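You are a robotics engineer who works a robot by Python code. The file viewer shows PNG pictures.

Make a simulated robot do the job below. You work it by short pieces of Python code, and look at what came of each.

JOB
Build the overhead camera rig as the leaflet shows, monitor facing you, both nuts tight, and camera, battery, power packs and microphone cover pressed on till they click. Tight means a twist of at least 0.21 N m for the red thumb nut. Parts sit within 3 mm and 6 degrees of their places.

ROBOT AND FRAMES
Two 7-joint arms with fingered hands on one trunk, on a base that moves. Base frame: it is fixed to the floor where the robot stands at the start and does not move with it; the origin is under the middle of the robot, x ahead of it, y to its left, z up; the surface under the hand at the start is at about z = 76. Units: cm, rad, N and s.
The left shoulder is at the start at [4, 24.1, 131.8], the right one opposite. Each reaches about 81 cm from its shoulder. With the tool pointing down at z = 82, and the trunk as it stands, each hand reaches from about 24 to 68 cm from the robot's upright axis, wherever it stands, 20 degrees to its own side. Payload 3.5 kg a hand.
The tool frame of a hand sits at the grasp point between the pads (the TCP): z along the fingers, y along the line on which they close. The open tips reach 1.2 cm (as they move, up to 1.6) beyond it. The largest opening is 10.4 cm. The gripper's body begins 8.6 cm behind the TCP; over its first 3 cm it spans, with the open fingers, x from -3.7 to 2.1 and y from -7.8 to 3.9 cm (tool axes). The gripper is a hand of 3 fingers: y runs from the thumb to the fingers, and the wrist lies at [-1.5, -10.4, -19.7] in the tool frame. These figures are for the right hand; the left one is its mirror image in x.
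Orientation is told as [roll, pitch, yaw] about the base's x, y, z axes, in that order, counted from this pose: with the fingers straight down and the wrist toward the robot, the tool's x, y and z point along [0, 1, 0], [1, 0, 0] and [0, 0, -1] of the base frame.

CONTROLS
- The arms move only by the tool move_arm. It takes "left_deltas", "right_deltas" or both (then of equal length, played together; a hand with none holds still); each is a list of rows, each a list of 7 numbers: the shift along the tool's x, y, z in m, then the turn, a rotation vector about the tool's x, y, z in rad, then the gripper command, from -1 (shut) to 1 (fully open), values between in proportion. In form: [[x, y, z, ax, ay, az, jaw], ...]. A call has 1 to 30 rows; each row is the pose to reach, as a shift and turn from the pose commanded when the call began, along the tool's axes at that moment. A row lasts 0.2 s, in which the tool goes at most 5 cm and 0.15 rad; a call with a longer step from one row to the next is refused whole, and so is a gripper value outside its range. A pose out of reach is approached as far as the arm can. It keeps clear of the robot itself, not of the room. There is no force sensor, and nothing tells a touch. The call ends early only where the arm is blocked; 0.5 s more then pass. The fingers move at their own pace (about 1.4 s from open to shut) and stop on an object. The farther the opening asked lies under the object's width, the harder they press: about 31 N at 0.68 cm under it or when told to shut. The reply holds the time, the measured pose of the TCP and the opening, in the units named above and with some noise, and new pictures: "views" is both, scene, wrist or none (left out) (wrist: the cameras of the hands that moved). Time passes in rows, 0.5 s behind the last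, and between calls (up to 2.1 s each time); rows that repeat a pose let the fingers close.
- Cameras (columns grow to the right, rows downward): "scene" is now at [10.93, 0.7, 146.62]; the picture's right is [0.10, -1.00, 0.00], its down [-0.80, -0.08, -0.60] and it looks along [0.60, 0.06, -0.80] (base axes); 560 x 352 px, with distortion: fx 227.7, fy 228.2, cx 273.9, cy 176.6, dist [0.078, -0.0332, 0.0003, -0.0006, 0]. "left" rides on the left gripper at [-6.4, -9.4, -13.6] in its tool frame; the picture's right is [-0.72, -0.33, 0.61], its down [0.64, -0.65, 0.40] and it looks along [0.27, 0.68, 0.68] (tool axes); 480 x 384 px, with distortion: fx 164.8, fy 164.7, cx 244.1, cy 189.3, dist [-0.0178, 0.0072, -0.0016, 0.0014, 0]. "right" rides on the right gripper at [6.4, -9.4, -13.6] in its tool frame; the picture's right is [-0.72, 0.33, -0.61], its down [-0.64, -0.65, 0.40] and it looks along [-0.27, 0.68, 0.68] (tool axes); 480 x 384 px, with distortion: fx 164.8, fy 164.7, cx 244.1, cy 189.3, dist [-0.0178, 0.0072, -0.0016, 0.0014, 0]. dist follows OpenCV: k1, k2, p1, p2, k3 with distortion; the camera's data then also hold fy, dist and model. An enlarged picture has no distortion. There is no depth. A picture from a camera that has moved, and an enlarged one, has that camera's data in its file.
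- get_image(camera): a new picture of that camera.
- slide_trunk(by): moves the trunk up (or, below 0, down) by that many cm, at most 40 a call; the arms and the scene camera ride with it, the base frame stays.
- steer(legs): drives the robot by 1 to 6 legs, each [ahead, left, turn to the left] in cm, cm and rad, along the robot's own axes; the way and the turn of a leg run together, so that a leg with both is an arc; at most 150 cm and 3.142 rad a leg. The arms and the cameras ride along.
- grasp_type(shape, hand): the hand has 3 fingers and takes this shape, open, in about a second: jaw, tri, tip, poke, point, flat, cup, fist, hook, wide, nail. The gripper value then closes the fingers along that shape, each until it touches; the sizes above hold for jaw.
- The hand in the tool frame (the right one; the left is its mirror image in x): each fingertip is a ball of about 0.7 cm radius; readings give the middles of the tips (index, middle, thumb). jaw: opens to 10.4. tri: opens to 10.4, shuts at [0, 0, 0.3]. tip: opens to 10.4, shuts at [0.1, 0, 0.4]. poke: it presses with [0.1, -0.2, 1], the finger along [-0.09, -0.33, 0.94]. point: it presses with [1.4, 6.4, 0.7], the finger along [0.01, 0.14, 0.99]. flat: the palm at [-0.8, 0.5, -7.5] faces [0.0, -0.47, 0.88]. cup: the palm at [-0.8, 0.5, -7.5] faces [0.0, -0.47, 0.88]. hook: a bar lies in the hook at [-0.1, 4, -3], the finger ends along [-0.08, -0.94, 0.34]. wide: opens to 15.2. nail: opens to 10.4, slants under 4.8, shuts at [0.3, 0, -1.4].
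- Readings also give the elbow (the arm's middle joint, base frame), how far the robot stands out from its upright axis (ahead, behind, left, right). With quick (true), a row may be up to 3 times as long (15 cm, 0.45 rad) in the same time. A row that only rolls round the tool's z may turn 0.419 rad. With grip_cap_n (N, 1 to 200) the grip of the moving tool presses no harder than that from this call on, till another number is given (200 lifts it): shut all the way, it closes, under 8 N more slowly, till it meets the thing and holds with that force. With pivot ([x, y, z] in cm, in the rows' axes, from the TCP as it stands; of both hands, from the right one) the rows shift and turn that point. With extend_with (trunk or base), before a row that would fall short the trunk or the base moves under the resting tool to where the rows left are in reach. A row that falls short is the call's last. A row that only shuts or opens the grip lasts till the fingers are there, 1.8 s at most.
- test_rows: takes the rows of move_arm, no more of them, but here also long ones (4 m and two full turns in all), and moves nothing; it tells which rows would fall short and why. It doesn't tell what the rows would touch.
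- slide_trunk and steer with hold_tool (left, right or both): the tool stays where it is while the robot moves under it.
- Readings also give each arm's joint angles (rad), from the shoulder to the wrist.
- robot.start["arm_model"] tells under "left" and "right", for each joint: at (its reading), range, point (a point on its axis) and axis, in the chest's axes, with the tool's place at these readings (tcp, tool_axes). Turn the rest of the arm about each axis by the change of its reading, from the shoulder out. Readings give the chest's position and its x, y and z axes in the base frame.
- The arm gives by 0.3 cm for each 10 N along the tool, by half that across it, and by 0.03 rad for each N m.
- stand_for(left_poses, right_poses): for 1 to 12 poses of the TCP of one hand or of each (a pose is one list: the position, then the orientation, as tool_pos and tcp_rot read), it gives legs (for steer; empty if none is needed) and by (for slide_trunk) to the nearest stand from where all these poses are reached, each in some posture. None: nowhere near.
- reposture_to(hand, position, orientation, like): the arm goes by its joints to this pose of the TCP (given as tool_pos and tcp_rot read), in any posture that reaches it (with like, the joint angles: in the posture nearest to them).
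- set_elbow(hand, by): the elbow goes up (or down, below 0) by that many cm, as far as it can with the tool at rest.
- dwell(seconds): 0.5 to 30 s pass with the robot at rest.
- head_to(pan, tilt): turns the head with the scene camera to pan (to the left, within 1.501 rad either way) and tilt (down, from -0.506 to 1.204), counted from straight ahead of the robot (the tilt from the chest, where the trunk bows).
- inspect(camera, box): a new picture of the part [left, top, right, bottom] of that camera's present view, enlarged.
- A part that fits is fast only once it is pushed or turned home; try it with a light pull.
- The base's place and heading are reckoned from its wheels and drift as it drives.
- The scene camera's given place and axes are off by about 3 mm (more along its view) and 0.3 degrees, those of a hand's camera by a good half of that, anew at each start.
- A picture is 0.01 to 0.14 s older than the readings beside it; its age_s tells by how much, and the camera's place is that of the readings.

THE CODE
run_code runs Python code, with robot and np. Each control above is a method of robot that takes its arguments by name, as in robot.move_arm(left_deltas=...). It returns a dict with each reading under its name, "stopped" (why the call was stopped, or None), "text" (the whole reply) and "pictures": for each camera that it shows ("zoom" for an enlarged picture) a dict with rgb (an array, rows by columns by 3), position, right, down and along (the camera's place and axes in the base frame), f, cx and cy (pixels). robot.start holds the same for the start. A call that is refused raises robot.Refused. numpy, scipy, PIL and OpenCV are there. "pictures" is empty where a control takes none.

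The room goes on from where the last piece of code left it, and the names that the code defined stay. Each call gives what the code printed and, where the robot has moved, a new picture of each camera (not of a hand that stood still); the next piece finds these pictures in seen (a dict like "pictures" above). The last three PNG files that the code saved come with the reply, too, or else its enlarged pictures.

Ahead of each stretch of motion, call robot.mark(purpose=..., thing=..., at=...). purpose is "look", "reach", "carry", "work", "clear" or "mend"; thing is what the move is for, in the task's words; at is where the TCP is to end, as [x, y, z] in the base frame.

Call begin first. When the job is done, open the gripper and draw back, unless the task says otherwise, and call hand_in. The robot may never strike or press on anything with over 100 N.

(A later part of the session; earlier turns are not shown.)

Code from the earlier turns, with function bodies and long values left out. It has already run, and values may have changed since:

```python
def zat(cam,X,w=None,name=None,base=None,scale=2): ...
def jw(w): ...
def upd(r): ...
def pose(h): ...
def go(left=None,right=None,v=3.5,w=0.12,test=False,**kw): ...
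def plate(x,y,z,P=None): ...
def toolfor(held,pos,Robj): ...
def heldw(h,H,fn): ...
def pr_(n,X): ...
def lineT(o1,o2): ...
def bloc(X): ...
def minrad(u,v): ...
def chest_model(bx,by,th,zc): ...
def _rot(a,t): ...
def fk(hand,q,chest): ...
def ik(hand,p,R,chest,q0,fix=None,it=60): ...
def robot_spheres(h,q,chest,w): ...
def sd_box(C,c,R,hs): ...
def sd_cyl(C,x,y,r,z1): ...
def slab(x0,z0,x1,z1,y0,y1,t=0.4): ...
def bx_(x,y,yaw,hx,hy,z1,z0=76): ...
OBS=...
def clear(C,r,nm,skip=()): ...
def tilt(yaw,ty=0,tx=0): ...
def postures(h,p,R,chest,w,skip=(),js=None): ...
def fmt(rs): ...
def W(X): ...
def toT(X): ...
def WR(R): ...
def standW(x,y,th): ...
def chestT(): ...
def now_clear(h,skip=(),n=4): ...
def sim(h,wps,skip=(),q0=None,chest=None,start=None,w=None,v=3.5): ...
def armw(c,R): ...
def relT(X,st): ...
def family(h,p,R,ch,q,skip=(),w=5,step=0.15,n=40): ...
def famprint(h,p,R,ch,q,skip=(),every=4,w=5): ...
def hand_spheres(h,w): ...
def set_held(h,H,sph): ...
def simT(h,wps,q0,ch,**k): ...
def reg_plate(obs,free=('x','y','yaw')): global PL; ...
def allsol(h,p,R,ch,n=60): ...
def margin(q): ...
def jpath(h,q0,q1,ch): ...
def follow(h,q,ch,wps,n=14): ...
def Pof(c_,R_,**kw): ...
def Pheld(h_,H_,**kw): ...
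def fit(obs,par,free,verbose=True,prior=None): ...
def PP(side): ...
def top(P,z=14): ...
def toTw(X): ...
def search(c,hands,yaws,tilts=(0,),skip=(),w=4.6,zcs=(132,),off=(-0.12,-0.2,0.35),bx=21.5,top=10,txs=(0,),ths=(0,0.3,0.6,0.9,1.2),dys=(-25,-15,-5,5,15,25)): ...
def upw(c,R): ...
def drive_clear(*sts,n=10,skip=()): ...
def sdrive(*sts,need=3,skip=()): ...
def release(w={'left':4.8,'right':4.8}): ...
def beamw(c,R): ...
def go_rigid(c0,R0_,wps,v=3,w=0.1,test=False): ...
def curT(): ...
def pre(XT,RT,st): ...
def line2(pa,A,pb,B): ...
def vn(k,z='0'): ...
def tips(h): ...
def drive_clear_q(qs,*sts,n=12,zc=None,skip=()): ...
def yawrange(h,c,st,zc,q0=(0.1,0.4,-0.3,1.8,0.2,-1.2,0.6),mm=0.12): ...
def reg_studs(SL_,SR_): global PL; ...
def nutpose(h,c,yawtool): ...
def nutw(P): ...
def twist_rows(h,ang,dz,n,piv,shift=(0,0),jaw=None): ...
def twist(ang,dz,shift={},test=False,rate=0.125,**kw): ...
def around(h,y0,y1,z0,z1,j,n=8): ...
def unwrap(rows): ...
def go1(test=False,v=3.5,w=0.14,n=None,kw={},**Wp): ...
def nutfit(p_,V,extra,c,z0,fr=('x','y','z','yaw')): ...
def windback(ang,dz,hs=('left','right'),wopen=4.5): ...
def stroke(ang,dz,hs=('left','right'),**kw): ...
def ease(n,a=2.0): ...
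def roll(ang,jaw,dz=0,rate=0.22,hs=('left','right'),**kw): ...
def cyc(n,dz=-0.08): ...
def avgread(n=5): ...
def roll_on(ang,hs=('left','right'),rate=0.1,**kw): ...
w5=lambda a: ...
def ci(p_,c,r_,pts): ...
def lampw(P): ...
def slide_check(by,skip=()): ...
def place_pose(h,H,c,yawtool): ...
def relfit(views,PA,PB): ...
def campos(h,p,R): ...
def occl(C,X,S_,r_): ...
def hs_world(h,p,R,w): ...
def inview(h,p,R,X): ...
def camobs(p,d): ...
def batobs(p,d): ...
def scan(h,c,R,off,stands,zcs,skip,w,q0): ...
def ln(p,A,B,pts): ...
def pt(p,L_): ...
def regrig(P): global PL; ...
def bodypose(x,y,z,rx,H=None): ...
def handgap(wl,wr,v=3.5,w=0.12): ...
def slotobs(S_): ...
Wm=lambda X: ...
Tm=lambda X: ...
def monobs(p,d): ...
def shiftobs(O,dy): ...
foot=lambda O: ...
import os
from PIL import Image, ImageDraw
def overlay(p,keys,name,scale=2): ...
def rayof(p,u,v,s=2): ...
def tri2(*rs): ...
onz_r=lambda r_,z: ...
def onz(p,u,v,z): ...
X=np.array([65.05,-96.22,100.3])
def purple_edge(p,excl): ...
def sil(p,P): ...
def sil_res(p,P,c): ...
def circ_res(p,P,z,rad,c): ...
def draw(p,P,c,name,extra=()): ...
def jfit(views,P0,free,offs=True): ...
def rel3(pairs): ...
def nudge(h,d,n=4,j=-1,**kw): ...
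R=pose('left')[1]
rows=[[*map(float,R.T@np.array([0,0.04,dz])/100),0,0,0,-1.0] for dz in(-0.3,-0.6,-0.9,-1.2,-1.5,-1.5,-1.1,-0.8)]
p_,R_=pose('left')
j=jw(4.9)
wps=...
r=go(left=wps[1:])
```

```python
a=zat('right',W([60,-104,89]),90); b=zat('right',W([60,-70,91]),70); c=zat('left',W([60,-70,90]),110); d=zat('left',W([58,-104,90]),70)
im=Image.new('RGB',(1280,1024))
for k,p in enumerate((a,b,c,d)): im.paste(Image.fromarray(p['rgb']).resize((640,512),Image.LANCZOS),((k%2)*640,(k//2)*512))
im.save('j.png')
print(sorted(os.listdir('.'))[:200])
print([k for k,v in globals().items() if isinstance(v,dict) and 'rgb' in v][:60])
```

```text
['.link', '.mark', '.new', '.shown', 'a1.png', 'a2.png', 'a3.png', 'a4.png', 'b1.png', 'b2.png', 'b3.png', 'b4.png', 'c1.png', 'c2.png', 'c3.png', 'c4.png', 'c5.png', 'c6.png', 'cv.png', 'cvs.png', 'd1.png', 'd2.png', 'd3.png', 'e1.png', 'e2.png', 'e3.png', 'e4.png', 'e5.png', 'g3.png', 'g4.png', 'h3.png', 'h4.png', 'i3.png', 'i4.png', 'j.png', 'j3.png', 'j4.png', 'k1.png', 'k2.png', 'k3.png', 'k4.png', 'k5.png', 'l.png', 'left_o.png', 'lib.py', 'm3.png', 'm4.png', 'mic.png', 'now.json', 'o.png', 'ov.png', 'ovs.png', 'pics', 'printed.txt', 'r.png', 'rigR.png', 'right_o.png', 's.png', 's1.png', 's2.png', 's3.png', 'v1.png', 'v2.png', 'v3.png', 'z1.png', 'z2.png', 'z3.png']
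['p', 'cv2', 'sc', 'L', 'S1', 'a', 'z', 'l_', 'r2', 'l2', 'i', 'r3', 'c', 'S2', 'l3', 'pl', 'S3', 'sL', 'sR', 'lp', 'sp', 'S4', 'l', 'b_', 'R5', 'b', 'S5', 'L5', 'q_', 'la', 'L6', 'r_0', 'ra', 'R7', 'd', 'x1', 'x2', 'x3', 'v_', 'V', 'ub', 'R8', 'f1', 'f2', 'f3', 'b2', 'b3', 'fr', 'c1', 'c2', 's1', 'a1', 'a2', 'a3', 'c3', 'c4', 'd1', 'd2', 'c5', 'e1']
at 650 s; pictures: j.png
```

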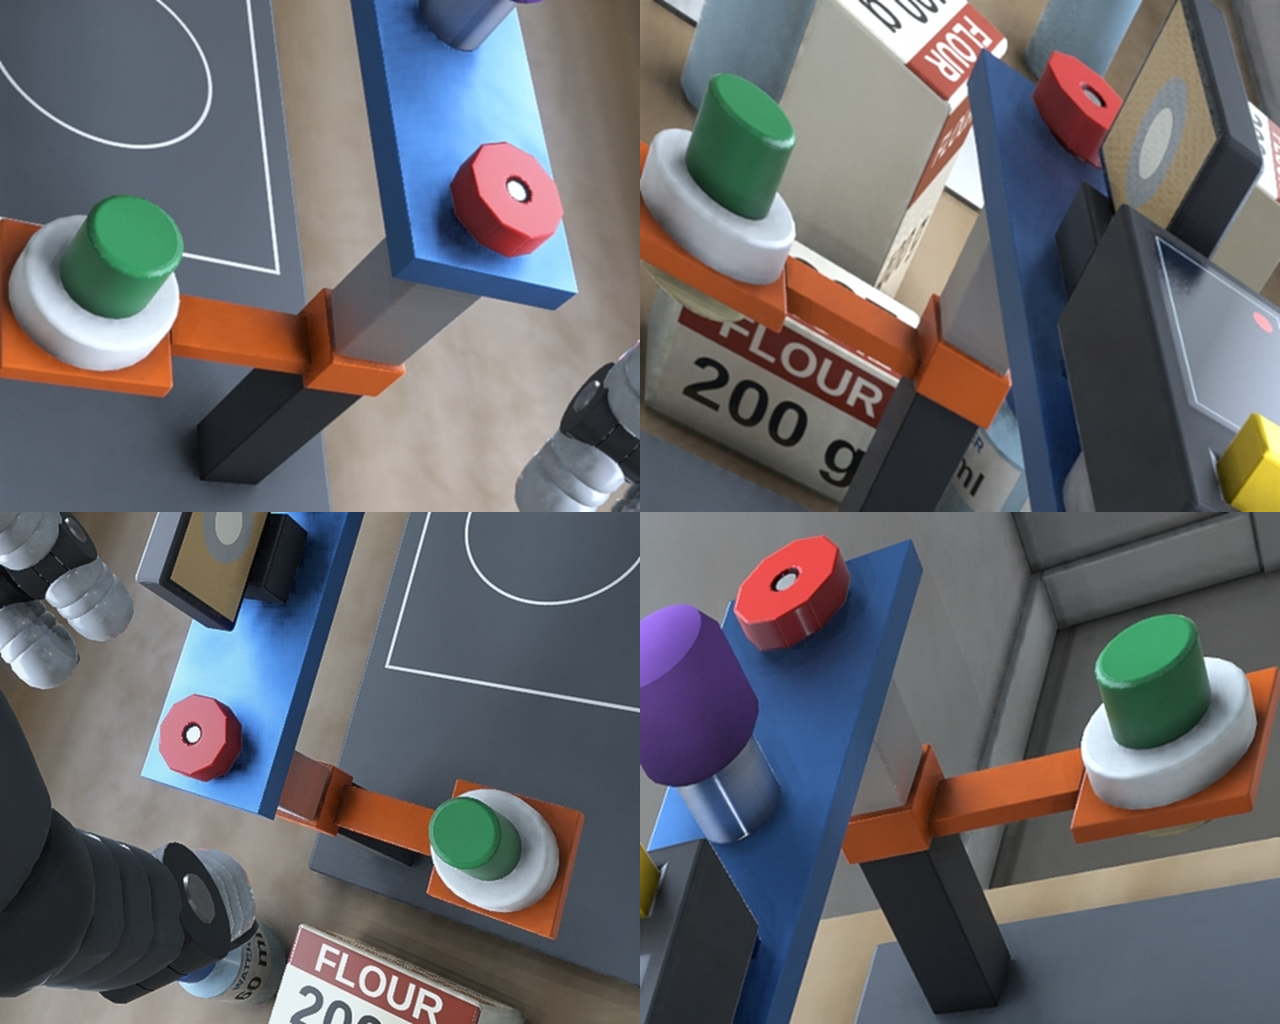

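```python
fsx=['z1','z2','z3','a1','a2','a3','a4','b1','b2','b3','b4','s1','s2','s3','v1','v2']
im=Image.new('RGB',(1280,880))
for k,f in enumerate(fsx):
    im.paste(Image.open(f+'.png').convert('RGB').resize((320,220)),((k%4)*320,(k//4)*220))
im.save('j.png'); print(len(os.listdir('pics')),sorted(os.listdir('pics'))[:30])
```

```text
2984 ['000_left.json', '000_left.png', '000_right.json', '000_right.png', '000_scene.json', '000_scene.png', '001_left.json', '001_left.png', '001_right.json', '001_right.png', '001_scene.json', '001_scene.png', '002_zoom.json', '002_zoom.png', '003_zoom.json', '003_zoom.png', '004_zoom.json', '004_zoom.png', '005_zoom.json', '005_zoom.png', '006_zoom.json', '006_zoom.png', '007_zoom.json', '007_zoom.png', '008_zoom.json', '008_zoom.png', '009_zoom.json', '009_zoom.png', '010_zoom.json', '010_zoom.png']
at 650 s; pictures: j.png
```

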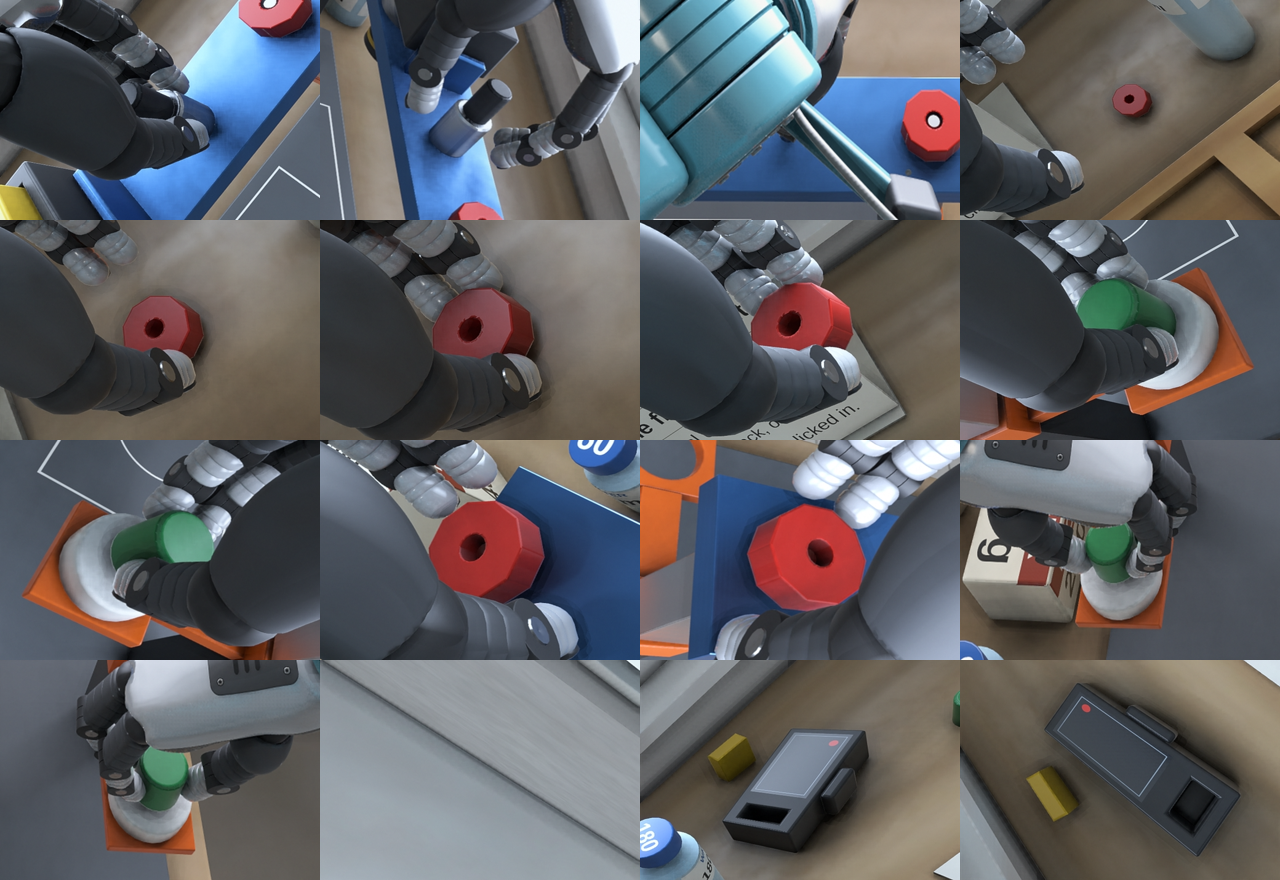

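```python
fz=[f for f in sorted(os.listdir('pics')) if f.endswith('zoom.png') and len(f.split('_')[0])==3][:30]
im=Image.new('RGB',(1500,1140)); d=ImageDraw.Draw(im)
for k,f in enumerate(fz):
    im.paste(Image.open('pics/'+f).convert('RGB').resize((300,190)),((k%5)*300,(k//5)*190)); d.text(((k%5)*300+3,(k//5)*190+3),f,fill=(255,0,0))
im.save('j.png')
```

```text
at 650 s; pictures: j.png
```

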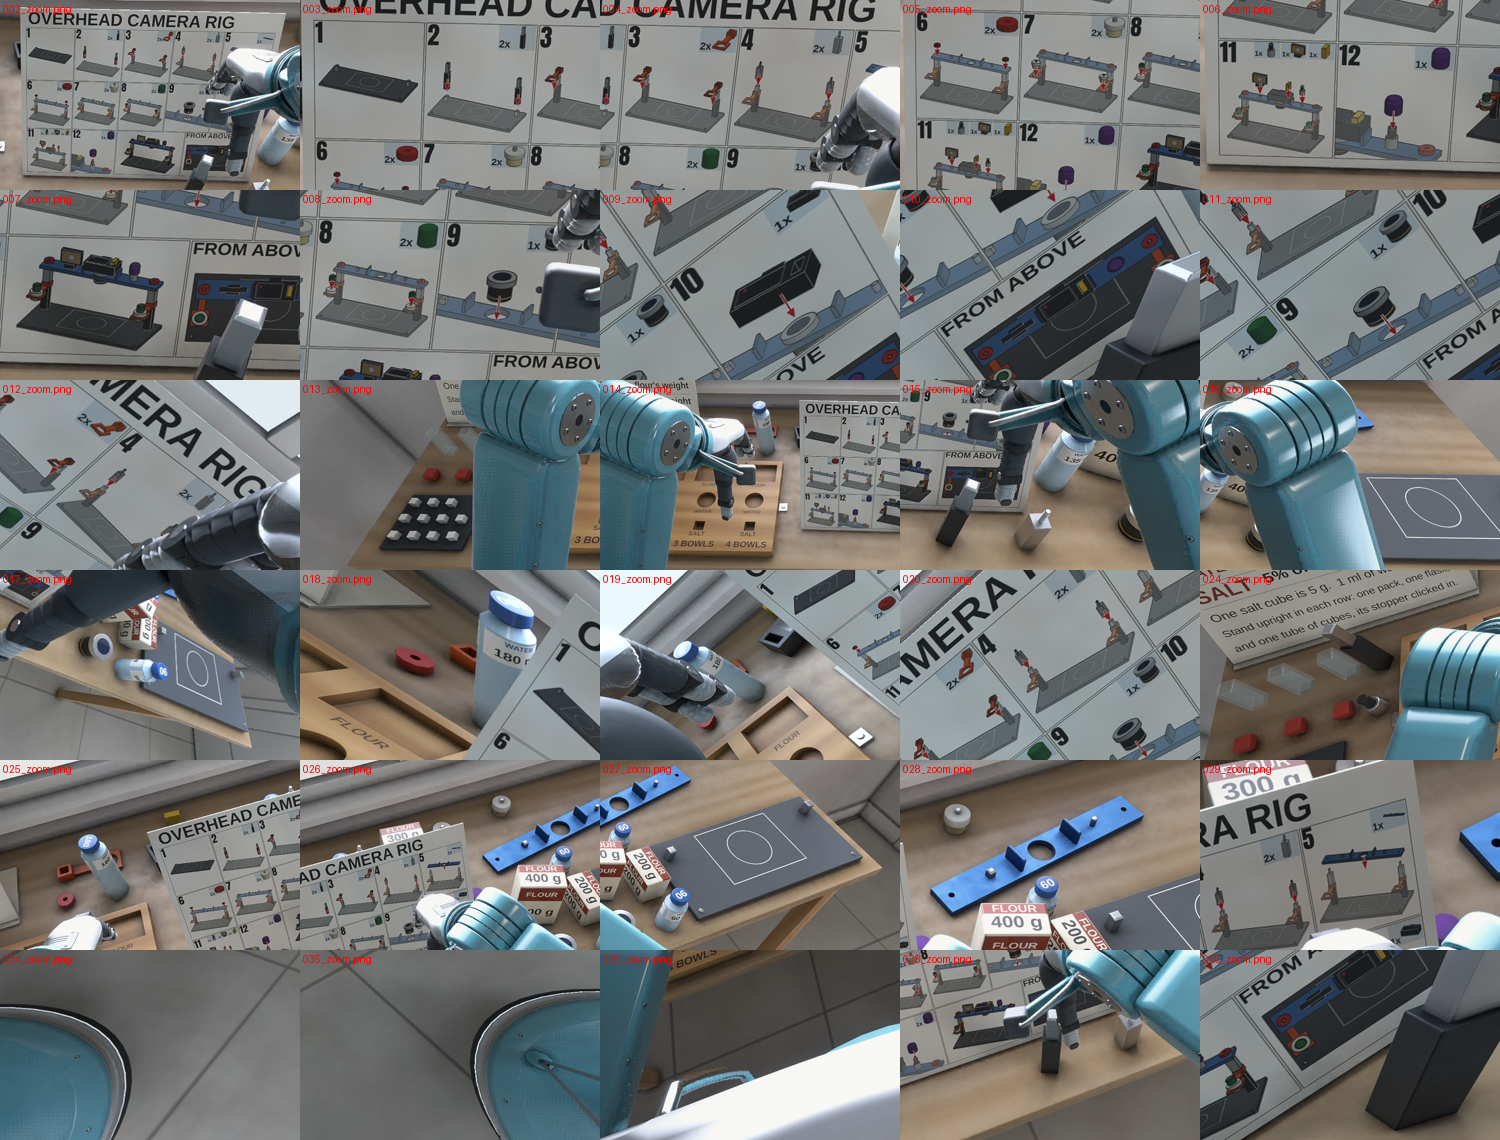

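```python
im=Image.new('RGB',(1120,1400))
im.paste(Image.open('pics/007_zoom.png').convert('RGB').resize((1120,704),Image.LANCZOS),(0,0))
im.paste(Image.open('pics/010_zoom.png').convert('RGB').resize((870,696),Image.LANCZOS),(0,704)); im.save('j.png')
```

```text
at 650 s; pictures: j.png
```

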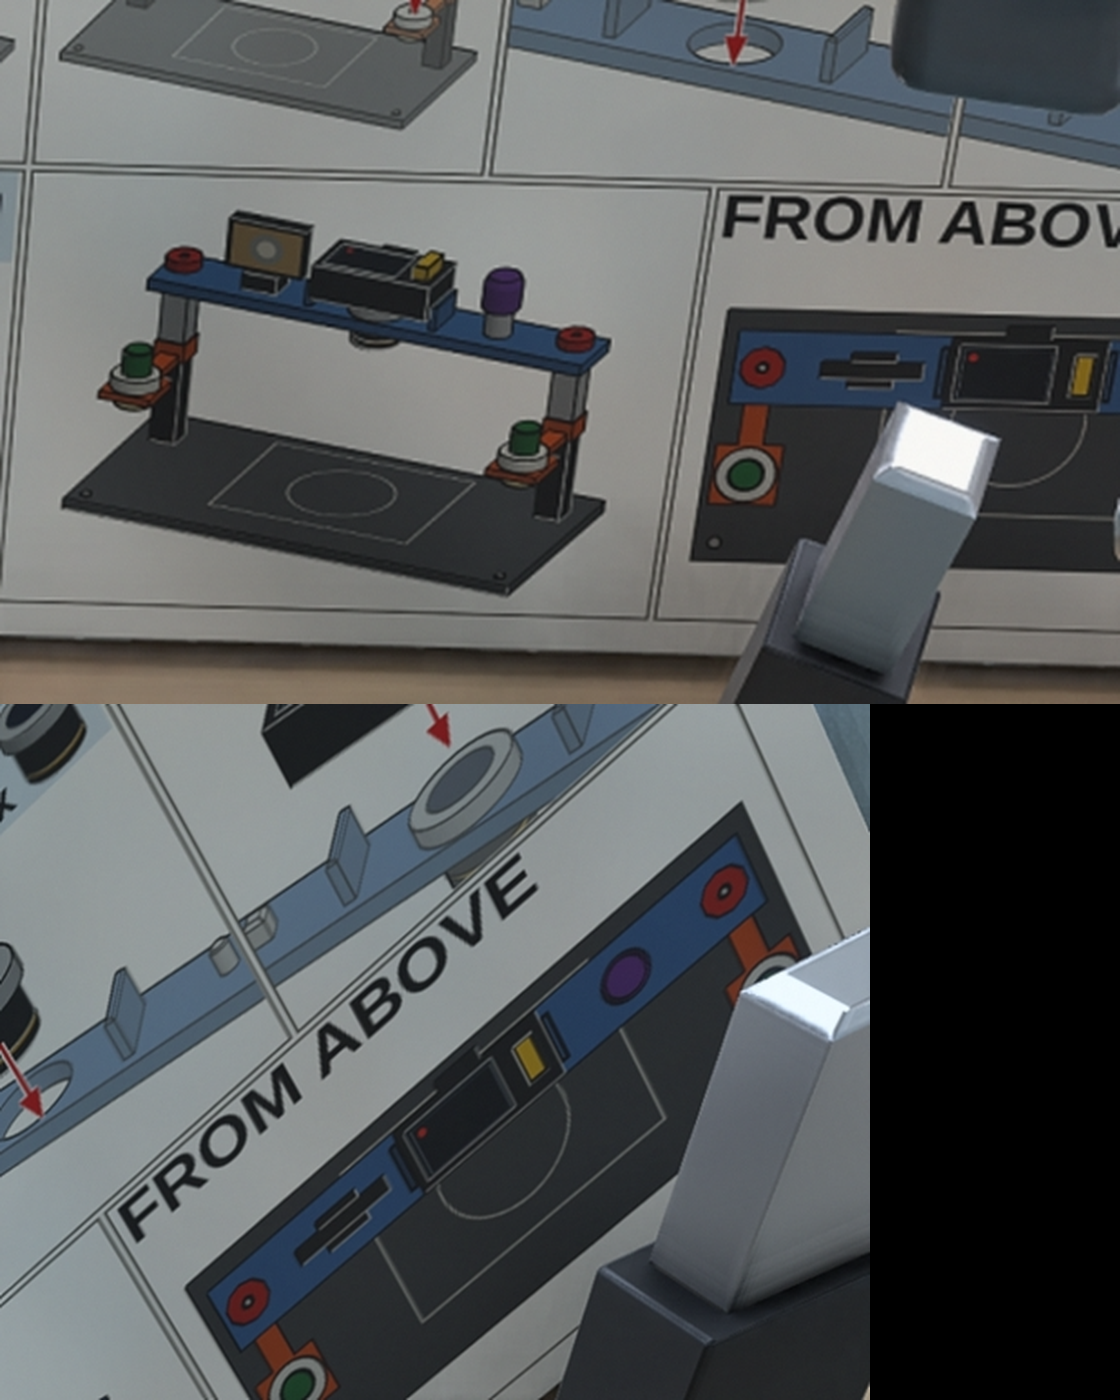

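Request:
hand_in()

```text
Handed in.
```

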